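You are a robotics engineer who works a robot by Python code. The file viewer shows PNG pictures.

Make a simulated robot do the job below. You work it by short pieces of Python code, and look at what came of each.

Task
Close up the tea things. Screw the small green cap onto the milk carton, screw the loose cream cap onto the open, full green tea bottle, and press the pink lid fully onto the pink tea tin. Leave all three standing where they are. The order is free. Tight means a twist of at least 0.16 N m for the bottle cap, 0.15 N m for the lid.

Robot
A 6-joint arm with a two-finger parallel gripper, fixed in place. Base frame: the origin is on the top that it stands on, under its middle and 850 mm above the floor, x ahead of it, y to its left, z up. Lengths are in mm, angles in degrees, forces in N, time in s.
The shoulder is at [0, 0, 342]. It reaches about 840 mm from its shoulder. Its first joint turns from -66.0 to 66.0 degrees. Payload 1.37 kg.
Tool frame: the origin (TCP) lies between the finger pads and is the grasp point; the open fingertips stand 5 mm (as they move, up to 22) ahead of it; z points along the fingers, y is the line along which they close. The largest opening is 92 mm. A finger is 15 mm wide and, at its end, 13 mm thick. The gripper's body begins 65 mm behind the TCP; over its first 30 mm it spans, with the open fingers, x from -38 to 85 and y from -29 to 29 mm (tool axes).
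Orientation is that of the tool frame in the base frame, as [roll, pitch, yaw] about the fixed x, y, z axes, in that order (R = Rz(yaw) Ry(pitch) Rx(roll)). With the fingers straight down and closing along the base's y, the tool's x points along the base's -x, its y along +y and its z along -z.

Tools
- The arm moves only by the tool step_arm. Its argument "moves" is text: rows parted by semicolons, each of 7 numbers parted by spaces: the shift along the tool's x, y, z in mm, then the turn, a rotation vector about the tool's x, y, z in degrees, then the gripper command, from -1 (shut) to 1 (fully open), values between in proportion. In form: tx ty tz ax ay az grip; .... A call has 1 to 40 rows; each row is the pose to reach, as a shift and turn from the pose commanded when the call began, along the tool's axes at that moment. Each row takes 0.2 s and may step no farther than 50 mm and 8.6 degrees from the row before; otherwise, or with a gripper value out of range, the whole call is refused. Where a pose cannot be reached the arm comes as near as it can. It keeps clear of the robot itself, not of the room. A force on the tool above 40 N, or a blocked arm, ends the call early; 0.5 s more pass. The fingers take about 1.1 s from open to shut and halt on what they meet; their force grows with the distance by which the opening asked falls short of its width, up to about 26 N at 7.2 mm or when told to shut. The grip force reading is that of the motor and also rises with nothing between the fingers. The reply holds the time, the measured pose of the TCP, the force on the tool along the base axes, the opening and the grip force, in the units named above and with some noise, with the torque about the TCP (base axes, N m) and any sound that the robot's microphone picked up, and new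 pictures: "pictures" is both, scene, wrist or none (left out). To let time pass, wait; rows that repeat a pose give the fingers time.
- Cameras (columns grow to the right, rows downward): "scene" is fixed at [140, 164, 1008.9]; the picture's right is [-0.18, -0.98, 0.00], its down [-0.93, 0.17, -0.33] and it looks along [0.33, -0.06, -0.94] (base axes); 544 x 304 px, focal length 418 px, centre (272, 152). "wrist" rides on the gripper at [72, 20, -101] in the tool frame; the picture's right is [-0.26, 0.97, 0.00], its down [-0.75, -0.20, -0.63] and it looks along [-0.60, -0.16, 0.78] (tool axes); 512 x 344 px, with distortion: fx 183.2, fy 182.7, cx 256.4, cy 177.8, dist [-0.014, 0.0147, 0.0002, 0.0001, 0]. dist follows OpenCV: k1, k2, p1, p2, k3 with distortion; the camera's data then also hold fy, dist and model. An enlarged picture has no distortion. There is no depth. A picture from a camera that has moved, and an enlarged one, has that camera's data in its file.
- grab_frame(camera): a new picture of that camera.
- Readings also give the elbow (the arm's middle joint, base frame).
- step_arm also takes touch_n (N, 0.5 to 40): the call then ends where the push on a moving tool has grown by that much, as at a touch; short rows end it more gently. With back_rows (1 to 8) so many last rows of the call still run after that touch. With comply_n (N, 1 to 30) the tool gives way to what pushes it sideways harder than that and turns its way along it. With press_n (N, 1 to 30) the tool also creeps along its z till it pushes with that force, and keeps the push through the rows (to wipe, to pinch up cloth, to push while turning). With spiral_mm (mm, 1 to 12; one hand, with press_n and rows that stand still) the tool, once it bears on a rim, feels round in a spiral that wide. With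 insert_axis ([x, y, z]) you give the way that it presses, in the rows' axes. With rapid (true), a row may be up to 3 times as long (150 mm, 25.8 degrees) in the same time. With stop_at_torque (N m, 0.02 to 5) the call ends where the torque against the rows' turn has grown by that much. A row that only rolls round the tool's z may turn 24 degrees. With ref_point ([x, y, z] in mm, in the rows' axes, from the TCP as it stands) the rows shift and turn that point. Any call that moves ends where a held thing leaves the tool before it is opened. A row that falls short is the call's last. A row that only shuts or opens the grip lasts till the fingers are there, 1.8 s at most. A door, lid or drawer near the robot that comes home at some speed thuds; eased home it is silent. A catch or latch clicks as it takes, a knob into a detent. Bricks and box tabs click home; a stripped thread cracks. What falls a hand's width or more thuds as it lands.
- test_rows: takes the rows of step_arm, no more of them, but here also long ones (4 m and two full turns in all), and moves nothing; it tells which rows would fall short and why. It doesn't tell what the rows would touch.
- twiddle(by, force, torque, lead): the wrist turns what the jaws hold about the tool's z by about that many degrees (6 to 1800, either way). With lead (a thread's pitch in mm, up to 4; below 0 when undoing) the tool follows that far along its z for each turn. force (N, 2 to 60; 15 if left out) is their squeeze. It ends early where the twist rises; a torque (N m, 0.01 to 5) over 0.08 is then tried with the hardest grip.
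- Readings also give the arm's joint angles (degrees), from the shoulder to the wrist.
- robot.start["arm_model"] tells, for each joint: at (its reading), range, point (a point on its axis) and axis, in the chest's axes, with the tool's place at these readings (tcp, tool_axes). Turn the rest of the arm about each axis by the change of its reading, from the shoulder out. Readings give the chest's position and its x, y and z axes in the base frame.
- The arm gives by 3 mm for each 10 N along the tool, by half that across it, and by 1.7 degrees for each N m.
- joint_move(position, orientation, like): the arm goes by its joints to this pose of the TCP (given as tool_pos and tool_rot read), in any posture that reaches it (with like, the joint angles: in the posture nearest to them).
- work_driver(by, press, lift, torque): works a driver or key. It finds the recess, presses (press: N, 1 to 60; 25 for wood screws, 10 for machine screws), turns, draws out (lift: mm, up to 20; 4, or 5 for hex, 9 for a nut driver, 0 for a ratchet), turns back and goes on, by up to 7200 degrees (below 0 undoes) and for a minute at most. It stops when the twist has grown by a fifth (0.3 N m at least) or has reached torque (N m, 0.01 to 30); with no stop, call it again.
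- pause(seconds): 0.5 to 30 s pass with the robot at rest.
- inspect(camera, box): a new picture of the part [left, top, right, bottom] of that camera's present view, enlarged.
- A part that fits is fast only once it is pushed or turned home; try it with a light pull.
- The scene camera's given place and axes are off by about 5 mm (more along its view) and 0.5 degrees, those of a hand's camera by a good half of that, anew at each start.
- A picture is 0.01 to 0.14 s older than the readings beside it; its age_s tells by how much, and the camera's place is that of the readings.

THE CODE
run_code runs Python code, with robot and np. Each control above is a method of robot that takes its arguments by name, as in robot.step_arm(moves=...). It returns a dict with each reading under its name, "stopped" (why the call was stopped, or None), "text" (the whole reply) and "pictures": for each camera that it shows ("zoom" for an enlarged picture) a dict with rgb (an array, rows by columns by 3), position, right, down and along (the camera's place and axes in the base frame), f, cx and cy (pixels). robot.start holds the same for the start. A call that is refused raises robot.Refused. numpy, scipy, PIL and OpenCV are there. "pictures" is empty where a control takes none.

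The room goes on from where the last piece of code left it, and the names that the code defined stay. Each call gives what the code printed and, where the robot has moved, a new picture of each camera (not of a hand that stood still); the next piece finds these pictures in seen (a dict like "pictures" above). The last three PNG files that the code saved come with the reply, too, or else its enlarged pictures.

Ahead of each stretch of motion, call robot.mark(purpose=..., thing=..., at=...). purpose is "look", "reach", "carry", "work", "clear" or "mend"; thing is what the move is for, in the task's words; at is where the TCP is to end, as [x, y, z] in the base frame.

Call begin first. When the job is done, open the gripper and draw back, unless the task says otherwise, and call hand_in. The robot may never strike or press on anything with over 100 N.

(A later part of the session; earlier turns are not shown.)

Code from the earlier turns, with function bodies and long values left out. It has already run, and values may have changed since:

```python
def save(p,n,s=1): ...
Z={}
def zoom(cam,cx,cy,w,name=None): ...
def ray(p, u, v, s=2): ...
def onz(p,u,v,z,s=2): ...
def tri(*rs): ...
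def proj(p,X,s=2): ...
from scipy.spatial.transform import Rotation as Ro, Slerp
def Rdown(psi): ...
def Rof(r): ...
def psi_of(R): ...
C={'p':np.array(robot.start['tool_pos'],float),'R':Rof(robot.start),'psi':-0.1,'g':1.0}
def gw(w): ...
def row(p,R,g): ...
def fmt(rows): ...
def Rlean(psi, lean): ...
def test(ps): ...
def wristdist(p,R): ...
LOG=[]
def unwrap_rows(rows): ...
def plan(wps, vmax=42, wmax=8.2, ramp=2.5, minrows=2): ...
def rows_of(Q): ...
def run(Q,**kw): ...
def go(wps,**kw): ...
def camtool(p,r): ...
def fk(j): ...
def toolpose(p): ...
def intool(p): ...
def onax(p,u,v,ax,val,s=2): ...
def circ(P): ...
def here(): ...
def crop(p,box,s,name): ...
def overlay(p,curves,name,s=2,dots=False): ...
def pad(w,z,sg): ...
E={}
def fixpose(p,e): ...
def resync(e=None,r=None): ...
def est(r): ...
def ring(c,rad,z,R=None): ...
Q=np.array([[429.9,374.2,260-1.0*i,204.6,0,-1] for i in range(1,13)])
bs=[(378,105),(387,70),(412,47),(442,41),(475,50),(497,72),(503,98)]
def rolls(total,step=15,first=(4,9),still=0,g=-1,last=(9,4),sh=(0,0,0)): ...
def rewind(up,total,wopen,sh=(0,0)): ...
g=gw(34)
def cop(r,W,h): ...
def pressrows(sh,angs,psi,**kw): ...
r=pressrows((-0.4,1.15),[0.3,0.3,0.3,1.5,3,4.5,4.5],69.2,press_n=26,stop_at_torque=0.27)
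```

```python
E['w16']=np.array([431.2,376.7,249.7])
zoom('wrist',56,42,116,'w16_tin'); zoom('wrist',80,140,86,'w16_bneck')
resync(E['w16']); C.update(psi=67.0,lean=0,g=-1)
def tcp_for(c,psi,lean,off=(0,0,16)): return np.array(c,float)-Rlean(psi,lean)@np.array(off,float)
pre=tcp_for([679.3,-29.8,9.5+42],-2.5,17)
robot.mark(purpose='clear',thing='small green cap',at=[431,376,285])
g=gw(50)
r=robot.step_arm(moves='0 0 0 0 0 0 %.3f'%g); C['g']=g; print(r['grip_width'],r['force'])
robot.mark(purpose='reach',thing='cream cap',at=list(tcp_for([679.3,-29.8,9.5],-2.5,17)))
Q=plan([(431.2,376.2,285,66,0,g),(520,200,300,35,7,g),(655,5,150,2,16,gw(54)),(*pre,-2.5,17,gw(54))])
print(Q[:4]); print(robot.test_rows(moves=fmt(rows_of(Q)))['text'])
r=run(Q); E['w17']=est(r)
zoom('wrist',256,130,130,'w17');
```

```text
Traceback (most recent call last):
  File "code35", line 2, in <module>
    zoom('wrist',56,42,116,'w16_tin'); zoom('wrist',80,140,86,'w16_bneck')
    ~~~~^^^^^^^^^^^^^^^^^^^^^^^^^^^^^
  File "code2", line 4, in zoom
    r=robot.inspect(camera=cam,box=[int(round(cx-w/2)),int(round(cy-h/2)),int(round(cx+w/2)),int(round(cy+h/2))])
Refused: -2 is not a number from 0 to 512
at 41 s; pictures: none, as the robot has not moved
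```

```python
zoom('wrist',59,42,116,'w16_tin'); zoom('wrist',80,140,86,'w16_bneck')
resync(E['w16']); C.update(psi=67.0,lean=0,g=-1)
def tcp_for(c,psi,lean,off=(0,0,16)): return np.array(c,float)-Rlean(psi,lean)@np.array(off,float)
pre=tcp_for([679.3,-29.8,9.5+42],-2.5,17)
robot.mark(purpose='clear',thing='small green cap',at=[431,376,285])
g=gw(50)
r=robot.step_arm(moves='0 0 0 0 0 0 %.3f'%g); C['g']=g; print(r['grip_width'],r['force'])
robot.mark(purpose='reach',thing='cream cap',at=[float(x) for x in tcp_for([679.3,-29.8,9.5],-2.5,17)])
Q=plan([(431.2,376.2,285,66,0,g),(520,200,300,35,7,g),(655,5,150,2,16,gw(54)),(*pre,-2.5,17,gw(54))])
print(Q[:4]); t=robot.test_rows(moves=fmt(rows_of(Q)))['text']; print(t)
assert 'every row' in t
r=run(Q); E['w17']=est(r)
zoom('wrist',256,130,130,'w17');
```

```text
49.9 [-0.2, 0.7, -0.1]
[[431.2  376.65 262.05  66.84   0.     0.09]
 [432.58 372.92 287.97  64.86   0.11   0.09]
 [449.81 336.43 294.56  57.87   1.51   0.09]
 [467.81 299.53 297.29  51.58   2.96   0.09]]
every row is in reach
17 rows; cmd [674.63 -29.6   66.8   -2.5   17.     0.17]
clock: 45.8
tool_pos: [673.0, -29.1, 66.7]
tool_rot: [-179.9, 17.1, 177.6]
force: [-0.5, -0.9, 0.5]
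moment: [-0.01, 0.0, 0.01]
grip_width: 53.2
gripper_force: 0.1
joint angles: [2.6, 80.9, 0.0, 39.7, 0.1, 42.4, -0.2]
elbow: [358.5, -18.4, 367.5]
joints allow a turn about the tool's z of: [170.0, -170.0]
chest position: [0.5, 0.4, 342.1]
chest axes: [[1.0, 0.0, 0.0], [0.0, 1.0, 0.0], [0.0, 0.0, 1.0]]
est [672.57 -30.14  66.02] cam [672.23 -30.27  65.65] fk [672.73 -30.38  66.12] cmd [674.63 -29.6   66.8 ] psi -2.4 zaxis [ 16.73  -0.68 -54.8 ]
at 46 s; pictures: scene, wrist, w16_tin.png, w16_bneck.png, w17.png
```

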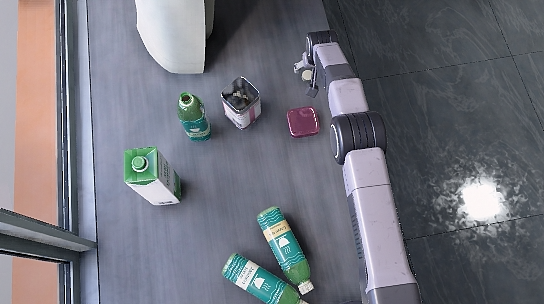

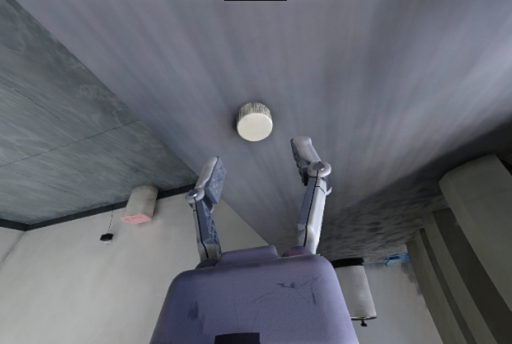

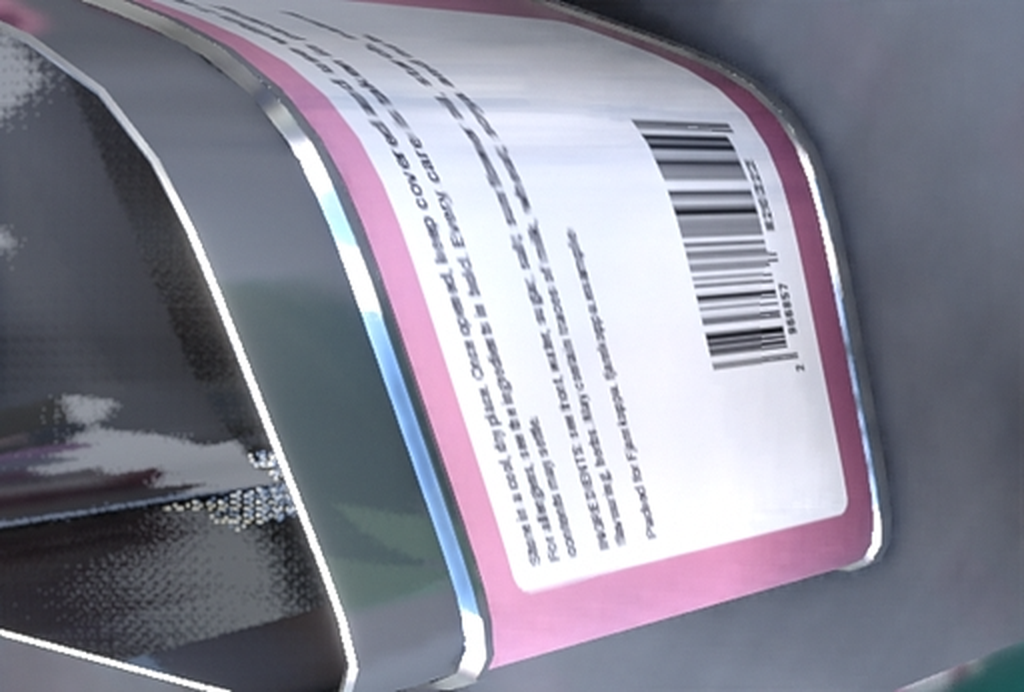

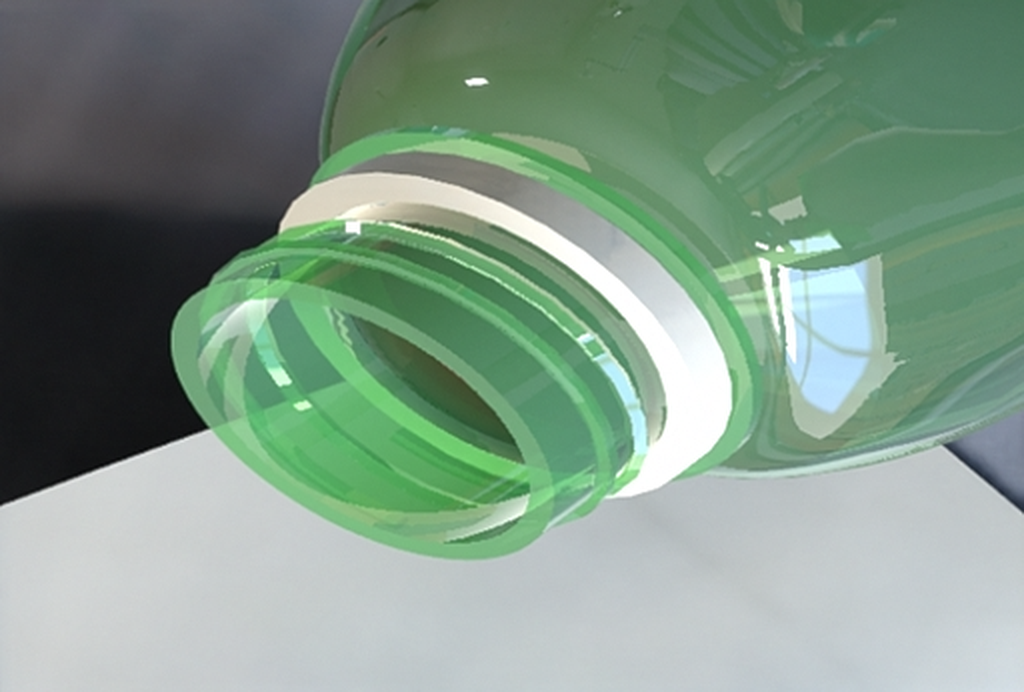

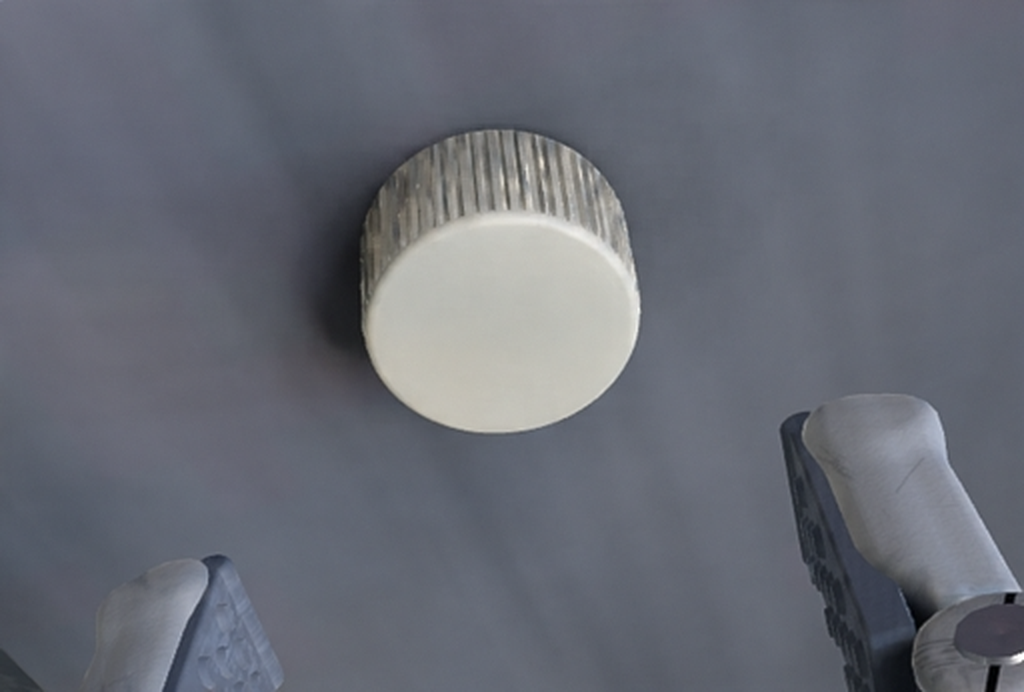

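```python
P=fixpose(Z['w17'],E['w17'])
cb,e=circ([onz(P,u,v,0) for u,v in [(361,240),(380,188),(430,146),(497,129),(560,143),(608,180),(628,225)]]);print(cb,e)
for z in (14,15,16): print(circ([onz(P,u,v,z) for u,v in [(362,325),(378,375),(425,416),(495,433),(565,418),(620,370),(640,310)]]))
tgt=tcp_for([cb[0],cb[1]-0.5,9.5],-2.5,17); print(tgt)
assert np.linalg.norm(tgt[:2]-[674.6,-29.6])<6
resync(E['w17'])
r=go([(*tgt,-2.5,17,gw(42))],vmax=20); E['w18']=est(r)
zoom('wrist',256,160,110,'w18');
```

```text
[679.86 -29.36  15.82] 0.1098854417678421
(array([679.8 , -29.49,  15.55]), np.float64(0.22704835698660197))
(array([678.98, -29.31,  15.43]), np.float64(0.22527130041192933))
(array([678.16, -29.13,  15.31]), np.float64(0.2234942440464529))
[675.19 -29.65  24.8 ]
5 rows; cmd [675.19 -29.65  24.8   -2.5   17.    -0.09]
clock: 47.1
tool_pos: [675.3, -30.7, 25.3]
tool_rot: [-179.9, 17.0, 177.2]
force: [-0.1, 0.8, -1.2]
moment: [-0.01, -0.01, -0.01]
grip_width: 43.0
gripper_force: 0.1
joint angles: [2.5, 88.0, 0.0, 31.6, -0.2, 43.4, 0.5]
elbow: [358.4, -15.5, 325.3]
joints allow a turn about the tool's z of: [170.0, -170.0]
chest position: [0.5, 0.4, 342.1]
chest axes: [[1.0, 0.0, 0.0], [0.0, 1.0, 0.0], [0.0, 0.0, 1.0]]
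est [675.56 -30.25  25.47] cam [675.96 -30.36  24.83] fk [675.3  -30.01  26.11] cmd [675.19 -29.65  24.8 ] psi -2.95 zaxis [ 16.77  -0.82 -54.78]
at 47 s; pictures: scene, wrist, w18.png
```

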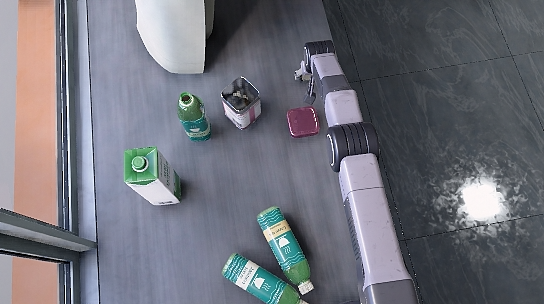

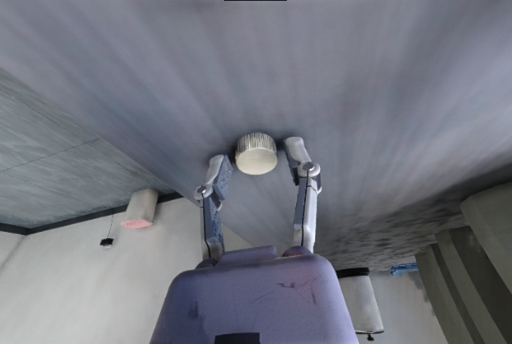

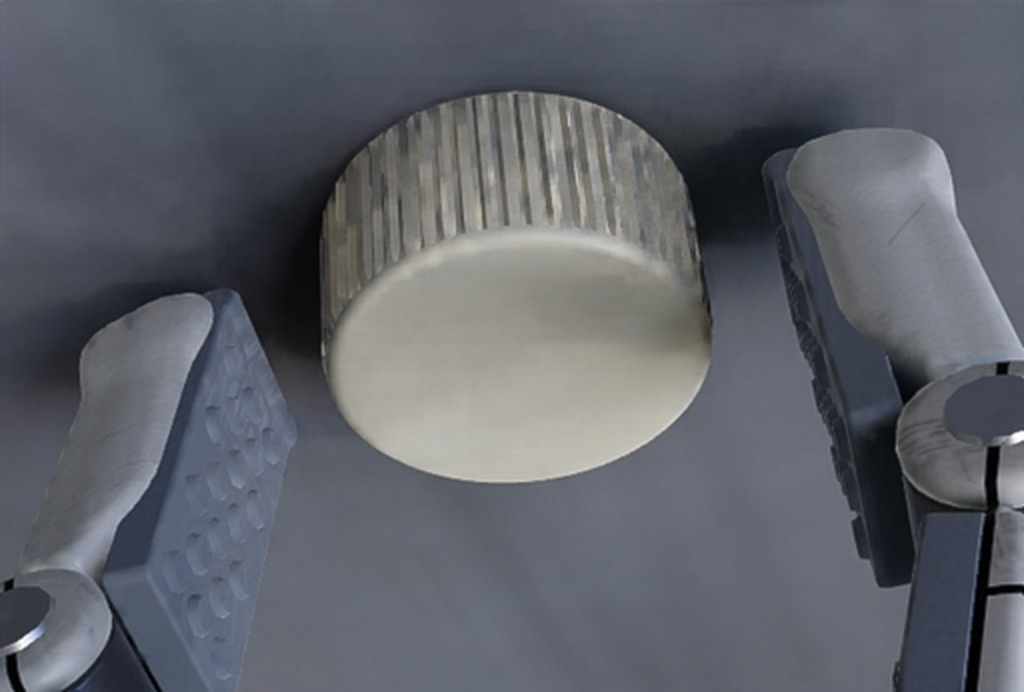

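```python
P=fixpose(Z['w18'],E['w18'])
cb,e=circ([onz(P,u,v,0) for u,v in [(320,235),(345,172),(420,113),(520,91),(600,105),(660,146),(692,205)]]);print(cb,e)
tp,tR=toolpose(P); print(tR.T@(np.r_[cb[:2],9.5]-tp))
r=robot.step_arm(moves='0 0 0 0 0 0 -1'); C['g']=-1; print(r['text']); E['w19']=est(r)
zoom('wrist',256,160,110,'w19');
```

```text
[680.4  -30.22  15.66] 0.20253297250196667
[ 0.06  0.27 16.69]
clock: 48.1
tool_pos: [676.0, -30.0, 26.6]
tool_rot: [-179.9, 17.0, 177.2]
force: [0.1, 0.7, 0.0]
mean force: [-0.4, 0.07, -0.05]
moment: [-0.02, 0.01, 0.02]
grip_width: 30.3
gripper_force: 25.5
joint angles: [2.5, 88.4, 0.0, 30.6, -0.2, 43.9, 0.5]
elbow: [357.8, -16.8, 322.7]
joints allow a turn about the tool's z of: [170.0, -170.0]
chest position: [0.5, 0.4, 342.1]
chest axes: [[1.0, 0.0, 0.0], [0.0, 1.0, 0.0], [0.0, 0.0, 1.0]]
est [676.68 -30.14  26.01] cam [676.96 -30.27  25.33] fk [676.65 -30.08  26.43] cmd [675.19 -29.65  24.8 ] psi -2.88 zaxis [ 16.82  -0.81 -54.77]
at 48 s; pictures: scene, wrist, w19.png
```

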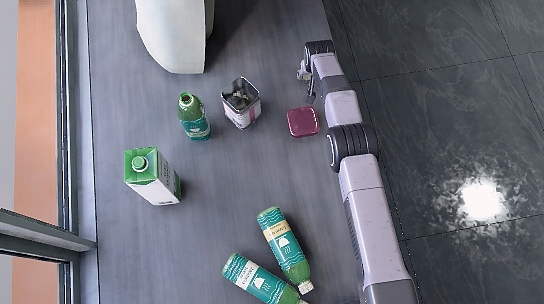

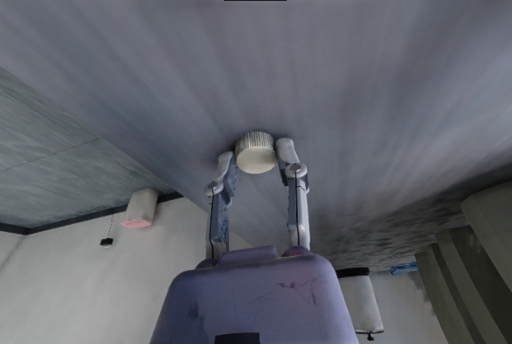

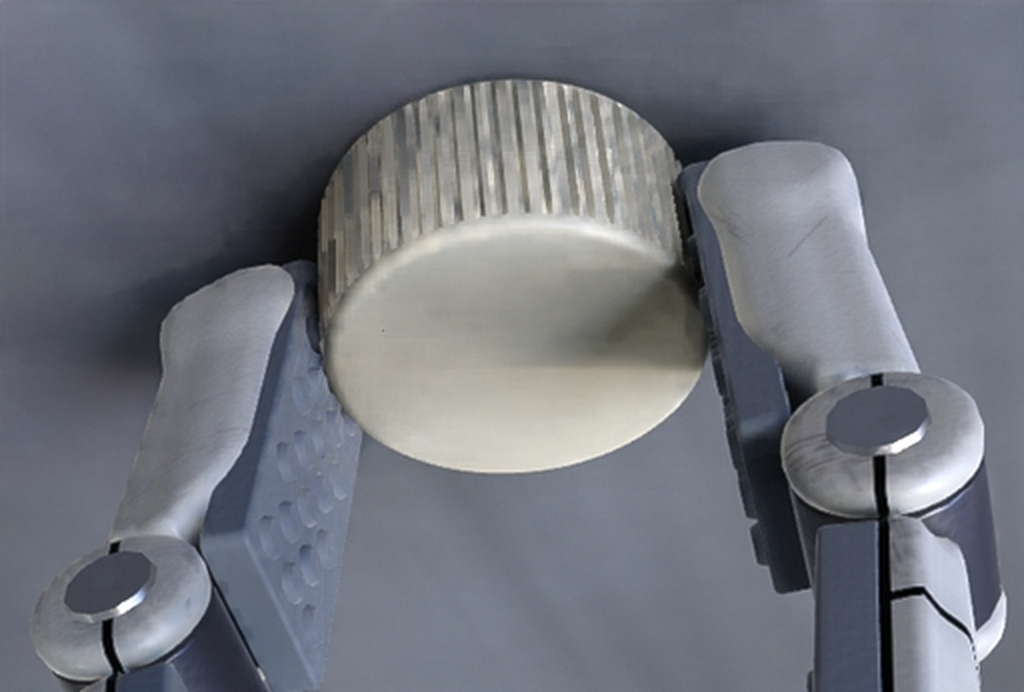

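```python
P=fixpose(Z['w19'],E['w19'])
cb,e=circ([onz(P,u,v,0) for u,v in [(318,225),(343,162),(420,100),(517,79),(600,94),(658,135),(680,168)]]);print(cb,e)
tp,tR=toolpose(P); capoff=tR.T@(np.r_[cb[:2],0]-tp); capax=tR.T@[0,0,1.]; print(capoff,capax,np.degrees(np.arctan2(capax[0],-capax[2])))
resync(E['w19'])
NB=np.array([574.7,276.5,200.5])
pre=tcp_for(NB+[0,0,25],100,17.05,capoff); print(pre,wristdist(pre,Rlean(100,17)))
robot.mark(purpose='carry',thing='cream cap',at=[float(x) for x in tcp_for(NB-[0,0,5],100,17.05,capoff)])
Q=plan([(665,-22,100,3,17.05,-1),(595,140,258,62,17.05,-1),(*pre,100,17.05,-1)])
print(max(wristdist(q[:3],Rlean(q[3],q[4])) for q in Q))
t=robot.test_rows(moves=fmt(rows_of(Q)))['text']; print(t); assert 'every row' in t
r=run(Q); E['w20']=est(r)
zoom('wrist',256,130,120,'w20');
```

```text
[680.56 -30.02  15.45] 0.260508183694828
[ 3.95  0.3  26.  ] [-0.29  0.   -0.96] -17.095190708524143
[575.67 272.76 251.52] 631.5912679862641
631.5551426389042
every row is in reach
16 rows; cmd [575.67 272.76 251.52 100.    17.05  -1.  ]
clock: 51.8
tool_pos: [573.5, 272.3, 251.8]
tool_rot: [-179.7, 16.9, -79.8]
force: [-0.8, -0.1, -0.4]
moment: [0.0, -0.04, 0.0]
grip_width: 30.3
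gripper_force: 25.9
joint angles: [-20.5, 66.1, 0.0, 34.6, 16.9, 76.6, -83.3]
elbow: [319.5, 119.4, 456.1]
joints allow a turn about the tool's z of: [250.0, -90.0]
chest position: [0.5, 0.4, 342.1]
chest axes: [[1.0, 0.0, 0.0], [0.0, 1.0, 0.0], [0.0, 0.0, 1.0]]
est [574.07 272.78 251.69] cam [574.71 272.68 252.  ] fk [573.7  273.03 251.37] cmd [575.67 272.76 251.52] psi 100.02 zaxis [ -2.72  16.29 -54.87]
at 52 s; pictures: scene, wrist, w20.png
```

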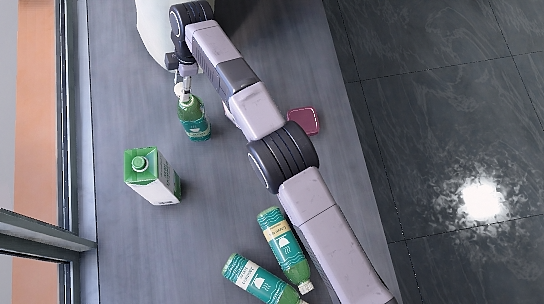

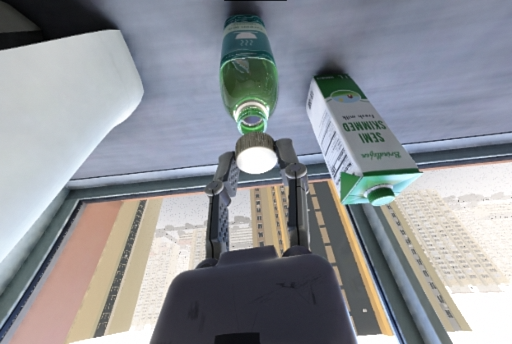

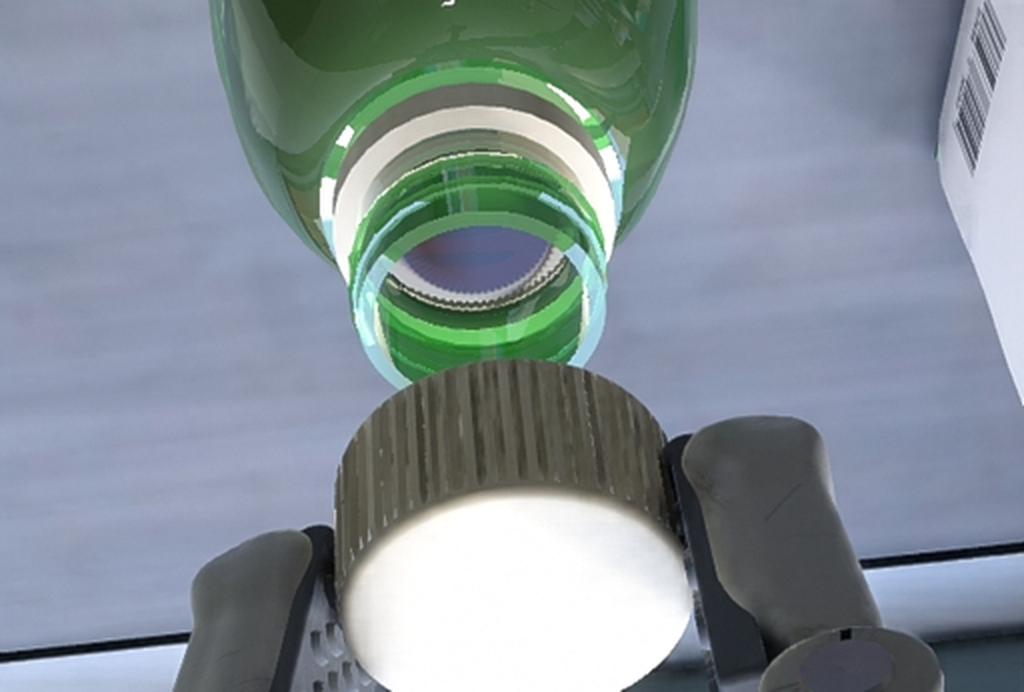

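```python
P=fixpose(Z['w20'],E['w20'])
o20=[(359,318),(372,268),(420,226),(480,211),(545,226),(590,268),(605,312),(596,348),(580,368),(398,389),(372,360)]
i20=[(377,315),(390,270),(430,236),(480,225),(535,237),(573,270),(587,315),(575,352),(412,380),(385,350)]
for z in (196,198,200,202): print(z,circ([onz(P,u,v,z) for u,v in o20]),circ([onz(P,u,v,z) for u,v in i20])[0])
tp,tR=toolpose(P); cc=tp+tR@capoff; print('cap bottom',cc,tR@capax*57.3)
print(circ([onz(P,u,v,cc[2]) for u,v in [(335,490),(358,430),(425,378),(510,359),(585,370),(640,405),(666,442)]]))
B12=fixpose(Z['w12_bneck'],E['w12']);B16=fixpose(Z['w16_bneck'],E['w16'])
for z in (196,198,200,202): print(z,circ([onz(B12,u,v,z) for u,v in [(173,290),(185,247),(225,222),(200,372),(265,450),(340,508),(420,548),(505,565),(570,549),(596,495),(580,430)]])[0],circ([onz(B16,u,v,z) for u,v in [(171,340),(183,303),(205,287),(195,405),(260,470),(330,520),(400,548),(475,560),(530,545),(554,495),(535,430)]])[0])
zoom('scene',186,96,90,'s20');
```

```text
196 (array([574.04, 280.86,  12.98]), np.float64(0.33937443372550824)) [574.02 280.62  11.18]
198 (array([574.  , 279.22,  12.79]), np.float64(0.334224160334891)) [573.98 278.98  11.01]
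200 (array([573.96, 277.58,  12.59]), np.float64(0.32907388693126194)) [573.94 277.35  10.84]
202 (array([573.92, 275.93,  12.39]), np.float64(0.3239236135521377)) [573.9  275.71  10.67]
cap bottom [573.2  276.4  225.65] [-0.24  0.31 57.3 ]
(array([573.26, 276.46,  15.42]), np.float64(0.1351458377139796))
196 [579.87 275.94  12.92] [579.7  276.15  12.95]
198 [577.49 276.34  12.76] [577.14 276.68  12.78]
200 [575.1  276.74  12.59] [574.58 277.2   12.61]
202 [572.72 277.13  12.42] [572.02 277.73  12.45]
at 52 s; pictures: s20.png
```

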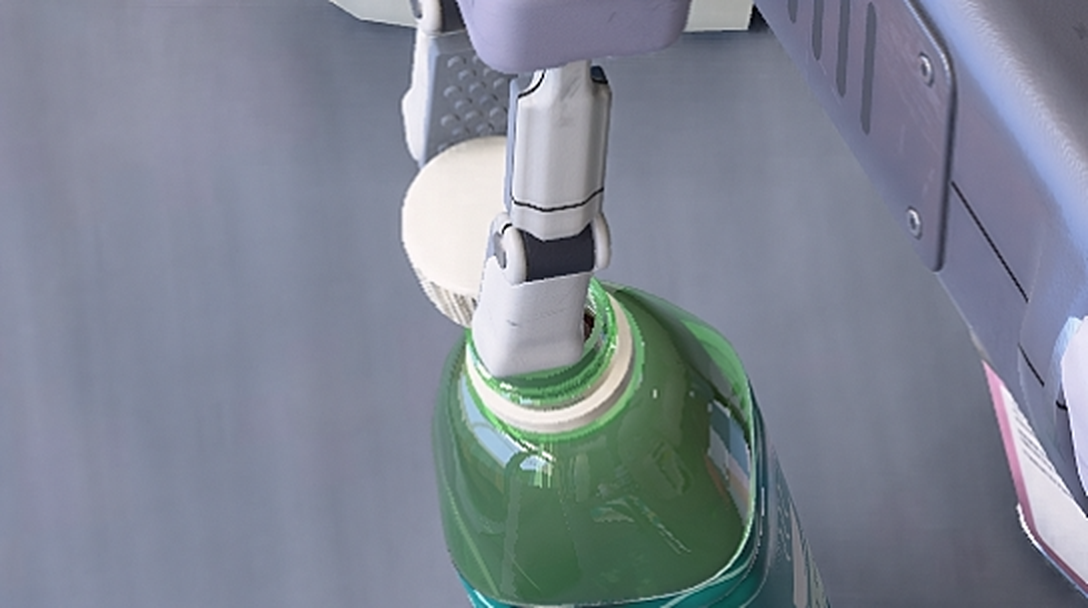

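```python
NB=np.array([574.0,277.2,200.3])
resync(E['w20'])
t=tcp_for(NB+[0,0,4],100,17.05,capoff)
r=go([(*t,100,17.05,-1)],vmax=12); E['w21']=est(r)
P=fixpose(zoom('wrist',256,135,90,'w21'),E['w21']); zoom('scene',186,96,90,'s21')
tp,tR=toolpose(P); cc=tp+tR@capoff; print('cap bottom',cc,tR@capax*57.3)
P20=fixpose(Z['w20'],E['w20'])
for z in (182,183,184,185): print(z,circ([onz(P20,u,v,z) for u,v in [(333,215),(345,162),(400,102),(470,82),(540,96),(595,148),(614,215)]]))
```

```text
4 rows; cmd [574.97 273.46 230.32 100.    17.05  -1.  ]
clock: 53.0
tool_pos: [575.3, 273.6, 227.1]
tool_rot: [179.8, 17.4, -80.0]
force: [0.8, 0.4, -0.2]
moment: [0.03, 0.02, 0.01]
grip_width: 30.3
gripper_force: 26.1
joint angles: [-20.4, 68.0, 0.0, 35.3, 17.8, 74.4, -84.2]
elbow: [323.5, 123.6, 449.5]
joints allow a turn about the tool's z of: [250.0, -80.0]
chest position: [0.5, 0.4, 342.1]
chest axes: [[1.0, 0.0, 0.0], [0.0, 1.0, 0.0], [0.0, 0.0, 1.0]]
est [574.84 274.35 227.85] cam [574.63 274.22 228.1 ] fk [574.88 274.71 227.89] cmd [574.97 273.46 230.32] psi 99.93 zaxis [ -3.19  16.9  -54.66]
cap bottom [573.75 278.26 201.87] [ 0.25 -0.33 57.3 ]
182 (array([573.78, 278.01,  15.24]), np.float64(0.3530235528160368))
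183 (array([573.76, 277.29,  15.13]), np.float64(0.3506020821367706))
184 (array([573.74, 276.57,  15.03]), np.float64(0.34818061142747503))
185 (array([573.73, 275.85,  14.92]), np.float64(0.34575914073428926))
at 53 s; pictures: scene, wrist, w21.png, s21.png
```

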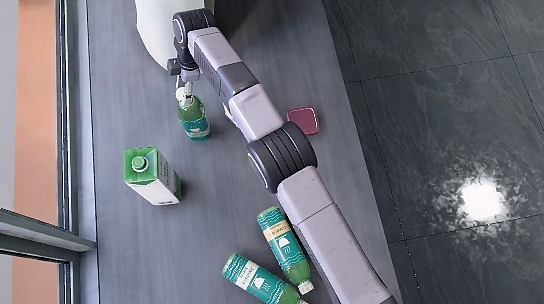

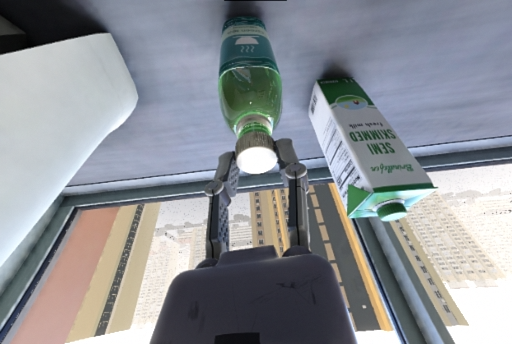

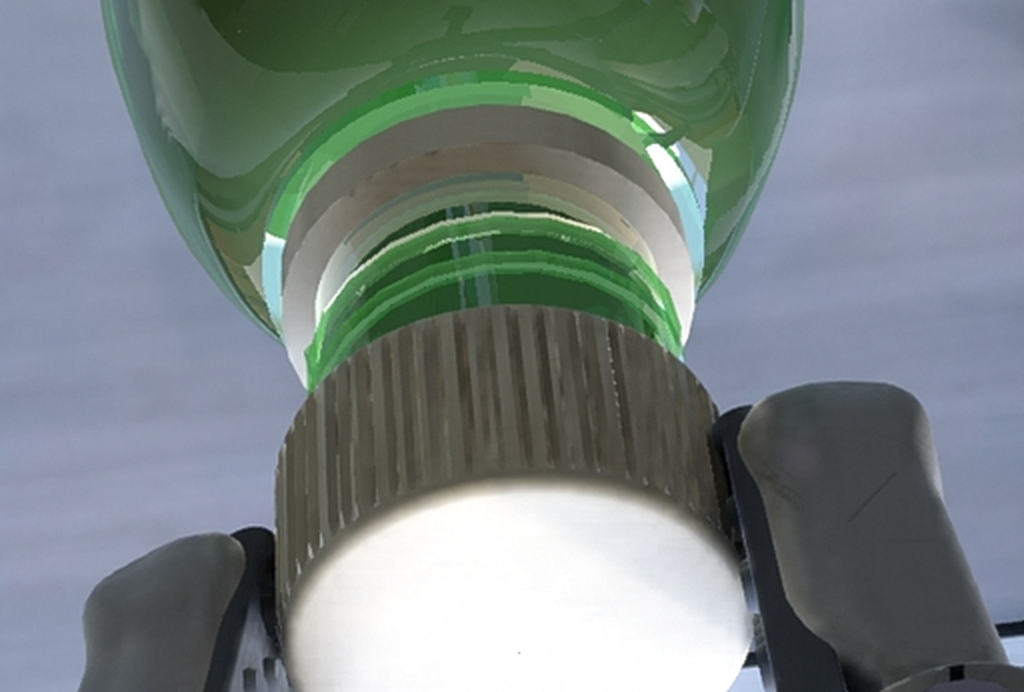

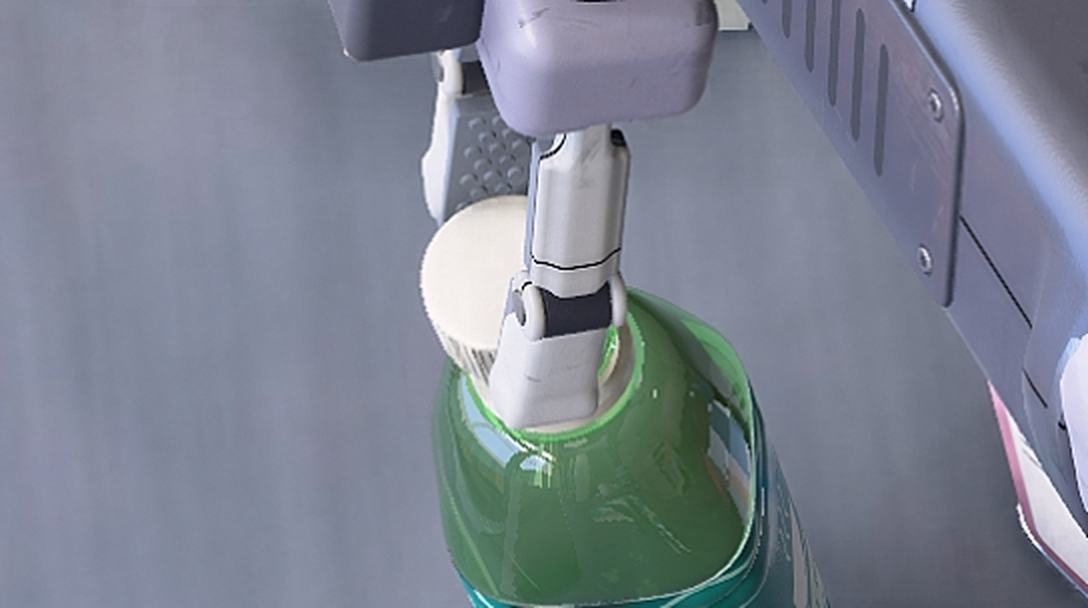

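```python
for z in (182,183,184): print(z,circ([onz(P,u,v,z) for u,v in [(283,290),(305,222),(380,140),(495,105),(600,130),(665,196),(695,285)]]))
rc=circ([onz(P,u,v,183) for u,v in [(283,290),(305,222),(380,140),(495,105),(600,130),(665,196),(695,285)]])[0]
d=rc[:2]+[0.2,-0.1]-cc[:2]; print('offset',d)
# scene cross-check: cap top vs neck rim, same camera
print(circ([onz(Z['s21'],u,v,cc[2]+15.3+5) for u,v in [(420,272),(430,235),(465,204),(512,195),(535,198),(428,306),(460,338),(495,348)]]),circ([onz(Z['bottle'],u,v,205.3) for u,v in bs]))
assert np.linalg.norm(d)<2.5
p0=C['p'].copy()
Q=np.array([[p0[0]+d[0],p0[1]+d[1],p0[2]-1.0*i,100,17.05,-1] for i in range(0,14)])
r=run(Q,touch_n=3); E['w22']=est(r)
P=fixpose(zoom('wrist',256,135,90,'w22'),E['w22']); zoom('scene',186,96,90,'s22')
tp,tR=toolpose(P); cc=tp+tR@capoff; print('cap bottom',cc,tR@capax*57.3)
```

```text
182 (array([573.11, 278.07,  15.15]), np.float64(0.6003303204881174))
183 (array([573.11, 277.2 ,  15.02]), np.float64(0.5953628864397782))
184 (array([573.1 , 276.34,  14.9 ]), np.float64(0.5903954523951374))
offset [-0.44 -1.15]
(array([573.89, 276.07,  14.79]), np.float64(0.2751477408035683)) (array([573.3 , 273.83,  12.29]), np.float64(0.291787287635934))
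14 rows; cmd [574.53 272.31 217.32 100.    17.05  -1.  ]
clock: 56.5
tool_pos: [574.4, 272.3, 218.4]
tool_rot: [-180.0, 17.4, -79.9]
force: [0.0, 0.0, 0.0]
moment: [-0.01, -0.01, 0.0]
grip_width: 30.3
gripper_force: 25.8
joint angles: [-20.3, 68.3, 0.0, 36.3, 17.9, 73.0, -84.8]
elbow: [320.2, 119.8, 442.8]
joints allow a turn about the tool's z of: [250.0, -80.0]
chest position: [0.5, 0.4, 342.1]
chest axes: [[1.0, 0.0, 0.0], [0.0, 1.0, 0.0], [0.0, 0.0, 1.0]]
stopped in row 14: the force on the tool changed by as much as was asked; the commanded pose now lies on the row's line, as far along as the tool got
est [575.69 273.14 219.64] cam [576.27 272.85 220.01] fk [575.61 273.69 219.72] cmd [574.53 272.31 217.32] psi 99.97 zaxis [ -2.97  16.85 -54.69]
cap bottom [574.7  277.03 193.64] [ 0.02 -0.28 57.3 ]
at 56 s; pictures: scene, wrist, w22.png, s22.png
```

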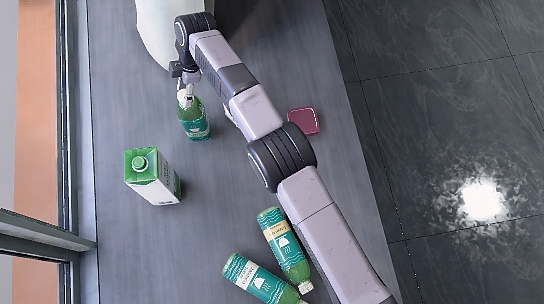

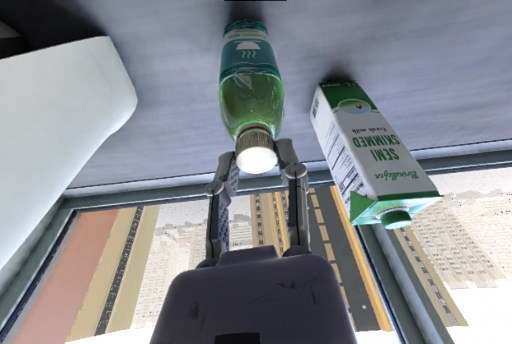

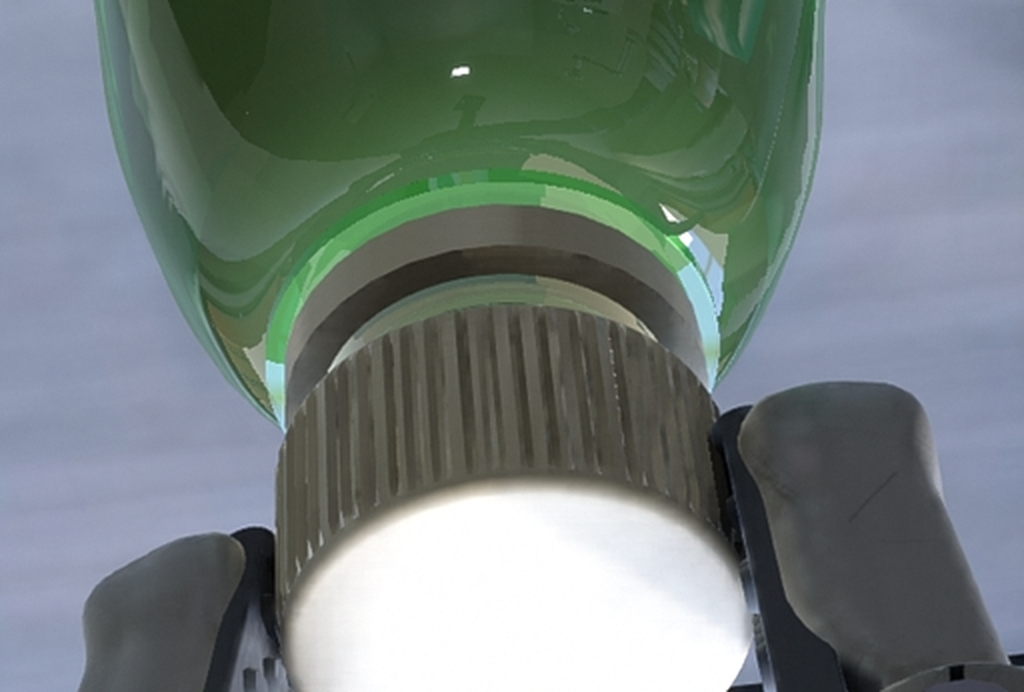

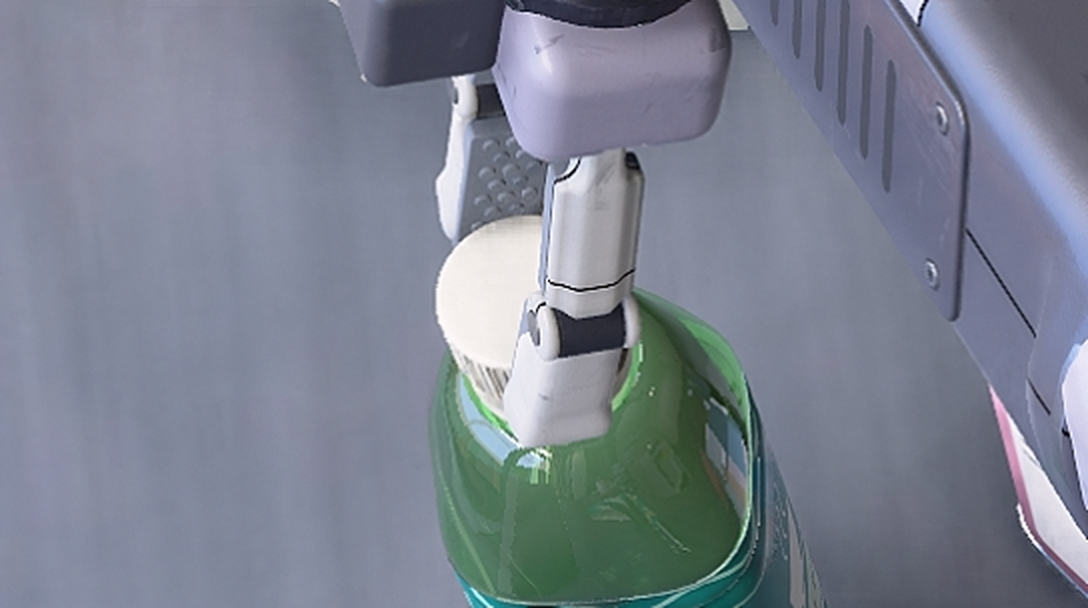

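```python
resync(E['w22'])
R0=C['R'].copy(); c0=C['p']+R0@capoff
n=20; v=np.minimum(1,np.minimum(np.arange(n)+.5,n-np.arange(n)-.5)/2+0.15); a=np.cumsum(v)/v.sum()*148
Q=[[*tcp_for(c0+[0,0,-1.8],100,17.25,capoff),100,17.25,-1]]
for x in a: Q.append([*tcp_for(c0+[0,0,-2.5-x/360*3],100-x,17.1,capoff),100-x,17.1,-1])
Q=np.array(Q); print(np.diff(a).max(),max(wristdist(q[:3],Rlean(q[3],q[4])) for q in Q))
t=robot.test_rows(moves=fmt(rows_of(Q)))['text']; print(t); assert 'every row' in t
robot.mark(purpose='work',thing='cream cap',at=[float(x) for x in Q[-1,:3]])
r=run(Q,stop_at_torque=0.15); E['w23']=est(r)
P=fixpose(zoom('wrist',256,135,90,'w23'),E['w23']); zoom('scene',195,116,100,'s23')
tp,tR=toolpose(P); cc=tp+tR@capoff; print('cap bottom',cc,tR@capax*57.3)
```

```text
7.956989247311839 627.4081734267781
every row is in reach
21 rows; cmd [571.88 279.71 215.92 -48.    17.1   -1.  ]
clock: 61.0
tool_pos: [571.4, 280.8, 218.7]
tool_rot: [179.7, 17.3, 132.0]
force: [0.1, 1.4, 3.0]
moment: [0.11, 0.0, 0.06]
grip_width: 30.3
gripper_force: 25.8
joint angles: [-31.3, 67.7, 0.0, 38.0, -17.9, 71.7, 84.4]
elbow: [293.7, 175.8, 448.4]
joints allow a turn about the tool's z of: [80.0, -250.0]
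chest position: [0.5, 0.4, 342.1]
chest axes: [[1.0, 0.0, 0.0], [0.0, 1.0, 0.0], [0.0, 0.0, 1.0]]
est [571.21 280.01 218.3 ] cam [571.39 278.87 218.58] fk [570.98 280.75 217.91] cmd [571.88 279.71 215.92] psi -47.89 zaxis [ 11.42 -12.51 -54.74]
cap bottom [574.09 277.33 192.29] [-0.11  0.04 57.3 ]
at 61 s; pictures: scene, wrist, w23.png, s23.png
```

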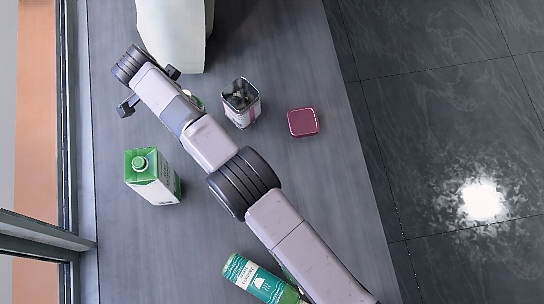

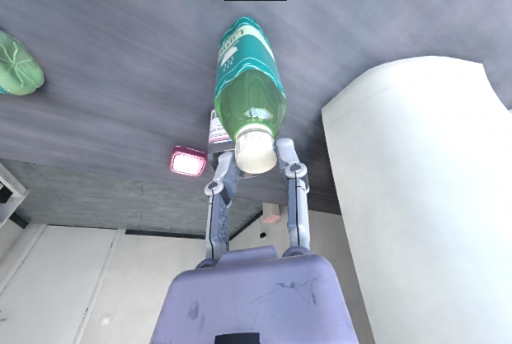

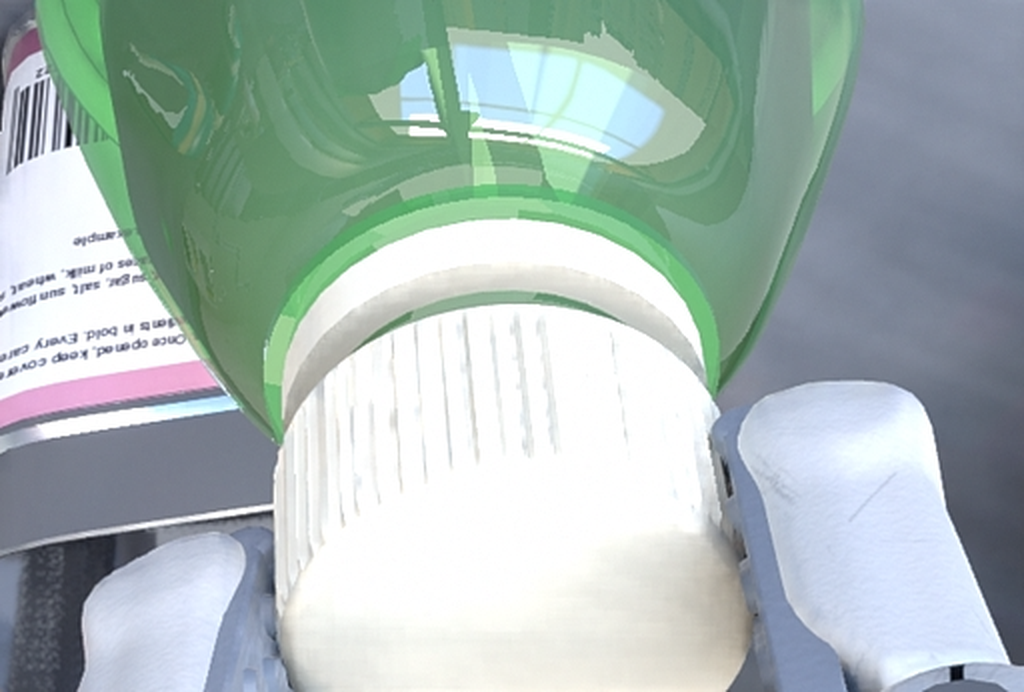

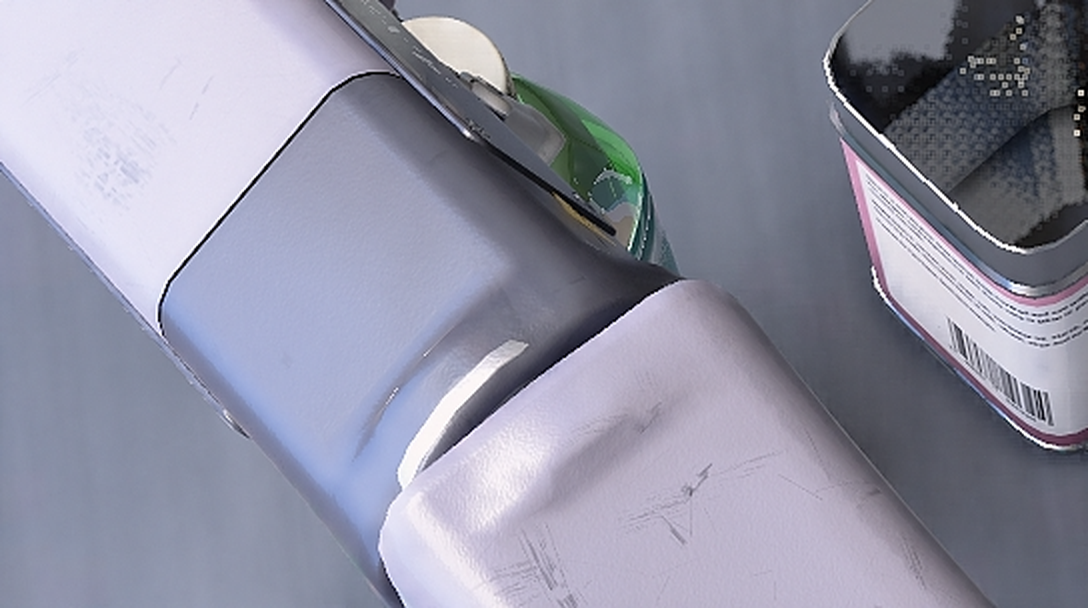

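```python
def Rout(psi,tilt,az=25.8):
    ax=np.array([np.sin(np.radians(az)),-np.cos(np.radians(az)),0])
    return Ro.from_rotvec(ax*np.radians(tilt)).as_matrix()@Rdown(psi)
print(Rout(0,0.5)[:,2]*57.3)
def runposes(ps,**kw):
    rows=unwrap_rows([row(p,R,g) for p,R,g in ps]); m=fmt(rows)
    if kw.pop('test',False): return robot.test_rows(moves=m)['text']
    r=robot.step_arm(moves=m,**kw); LOG.append(r); p,R,g=ps[-1]; C.update(p=np.array(p,float),R=R,g=g); print(r['text']); return r
g=gw(46); pA=C['p']+[0,0,2.0]; RA=C['R']; RB=Rout(-40,0.5); pB=np.array([574.0,277.2,217.6])
sl=Slerp([0,1],Ro.from_matrix([RA,RB]))
ps=[(pA,RA,-1),(pA,RA,g)]+[(pA+(pB-pA)*s,sl(s).as_matrix(),g) for s in (0.22,0.61,1)]
x=-40
for d in [14]+[23.5]*8+[17,8]: x+=d; ps.append((pB,Rout(x,0.5),g))
print(x,wristdist(pB,RB)); t=runposes(ps,test=True); print(t); assert 'every row' in t
r=runposes(ps); C.update(psi=x,lean=0); E['w24']=est(r)
P=fixpose(zoom('wrist',256,155,110,'w24'),E['w24']); zoom('scene',195,116,100,'s24');
```

```text
[  0.45   0.22 -57.3 ]
187.0 639.533868993543
every row is in reach
clock: 65.1
tool_pos: [573.8, 277.0, 216.8]
tool_rot: [-180.0, -0.2, 7.1]
force: [-0.4, 0.2, 0.0]
moment: [-0.03, -0.03, -0.02]
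grip_width: 46.3
gripper_force: 0.0
joint angles: [-25.9, 74.1, 0.0, 21.9, -0.1, 83.7, -161.3]
elbow: [318.4, 155.3, 412.4]
joints allow a turn about the tool's z of: [330.0, -10.0]
chest position: [0.5, 0.4, 342.1]
chest axes: [[1.0, 0.0, 0.0], [0.0, 1.0, 0.0], [0.0, 0.0, 1.0]]
est [573.41 277.53 217.42] cam [573.31 277.26 217.1 ] fk [573.37 277.94 217.91] cmd [574.  277.2 217.6] psi -172.92 zaxis [  0.22  -0.07 -57.3 ]
at 65 s; pictures: scene, wrist, w24.png, s24.png
```

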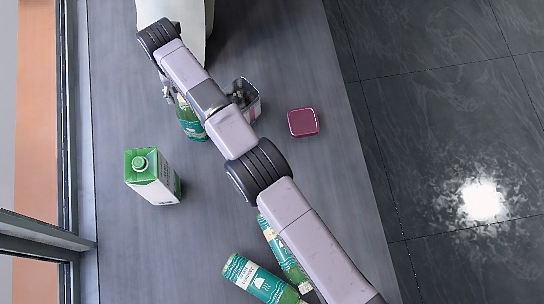

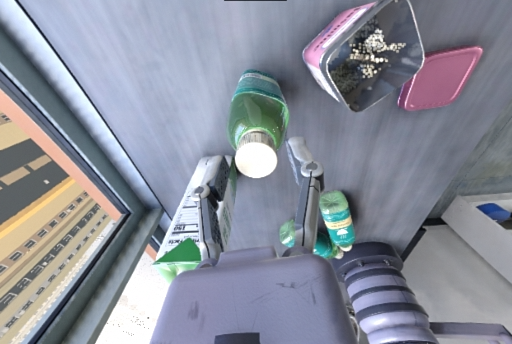

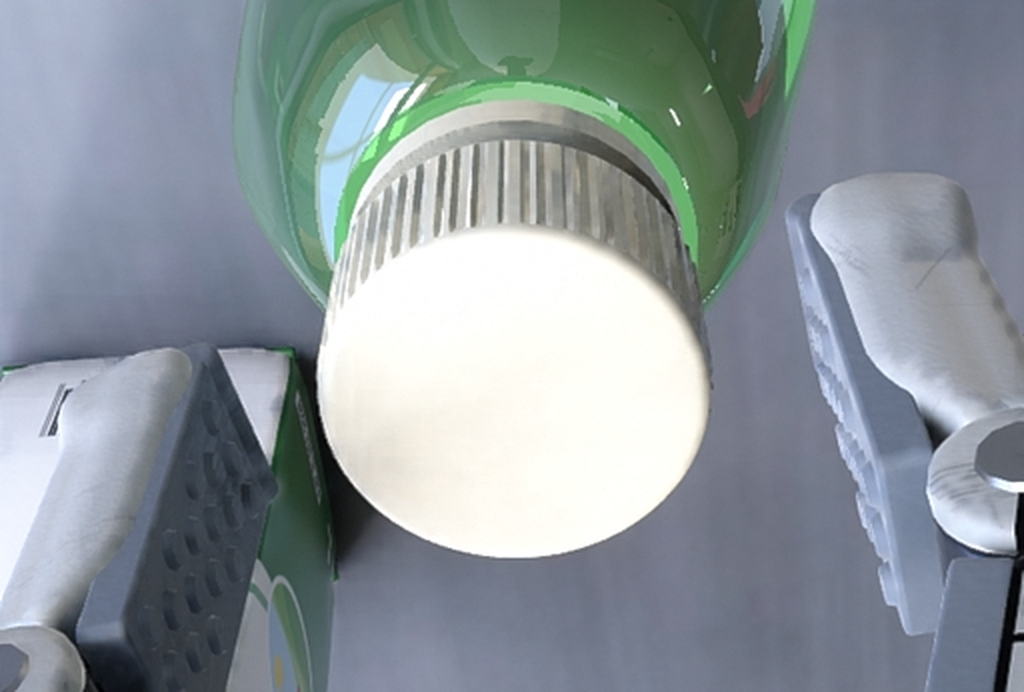

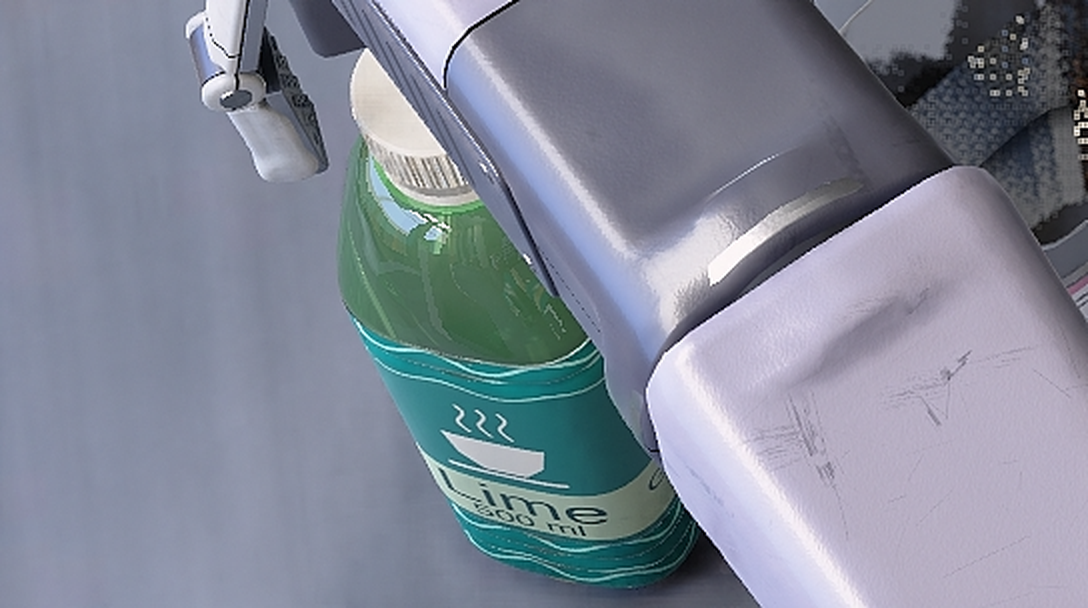

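```python
def ang(a,b): return np.degrees(np.arctan2(*(b-a)[1::-1]))
print(ang(onz(Z['bottle'],463,480,75),onz(Z['bottle'],616,468,75)),ang(onz(Z['s24'],448,459,75),onz(Z['s24'],570,493,75)))
T=intool(P)
print(circ([onz(T,u,v,25.1) for u,v in [(335,268),(365,205),(425,160),(510,140),(595,156),(660,205),(695,268)]]))
print(circ([onz(T,u,v,10.5) for u,v in [(317,385),(338,463),(405,530),(512,558),(620,530),(688,463),(712,385)]]))
zoom('wrist',366,60,170,'w24_tin'); zoom('wrist',440,80,120,'w24_lid');
```

```text
-95.37676212439247 -116.66183350869721
(array([ 0.36,  0.18, 15.62]), np.float64(0.11356334162982051))
(array([ 0.59,  0.21, 15.37]), np.float64(0.21423879055567774))
at 65 s; pictures: w24_tin.png, w24_lid.png
```

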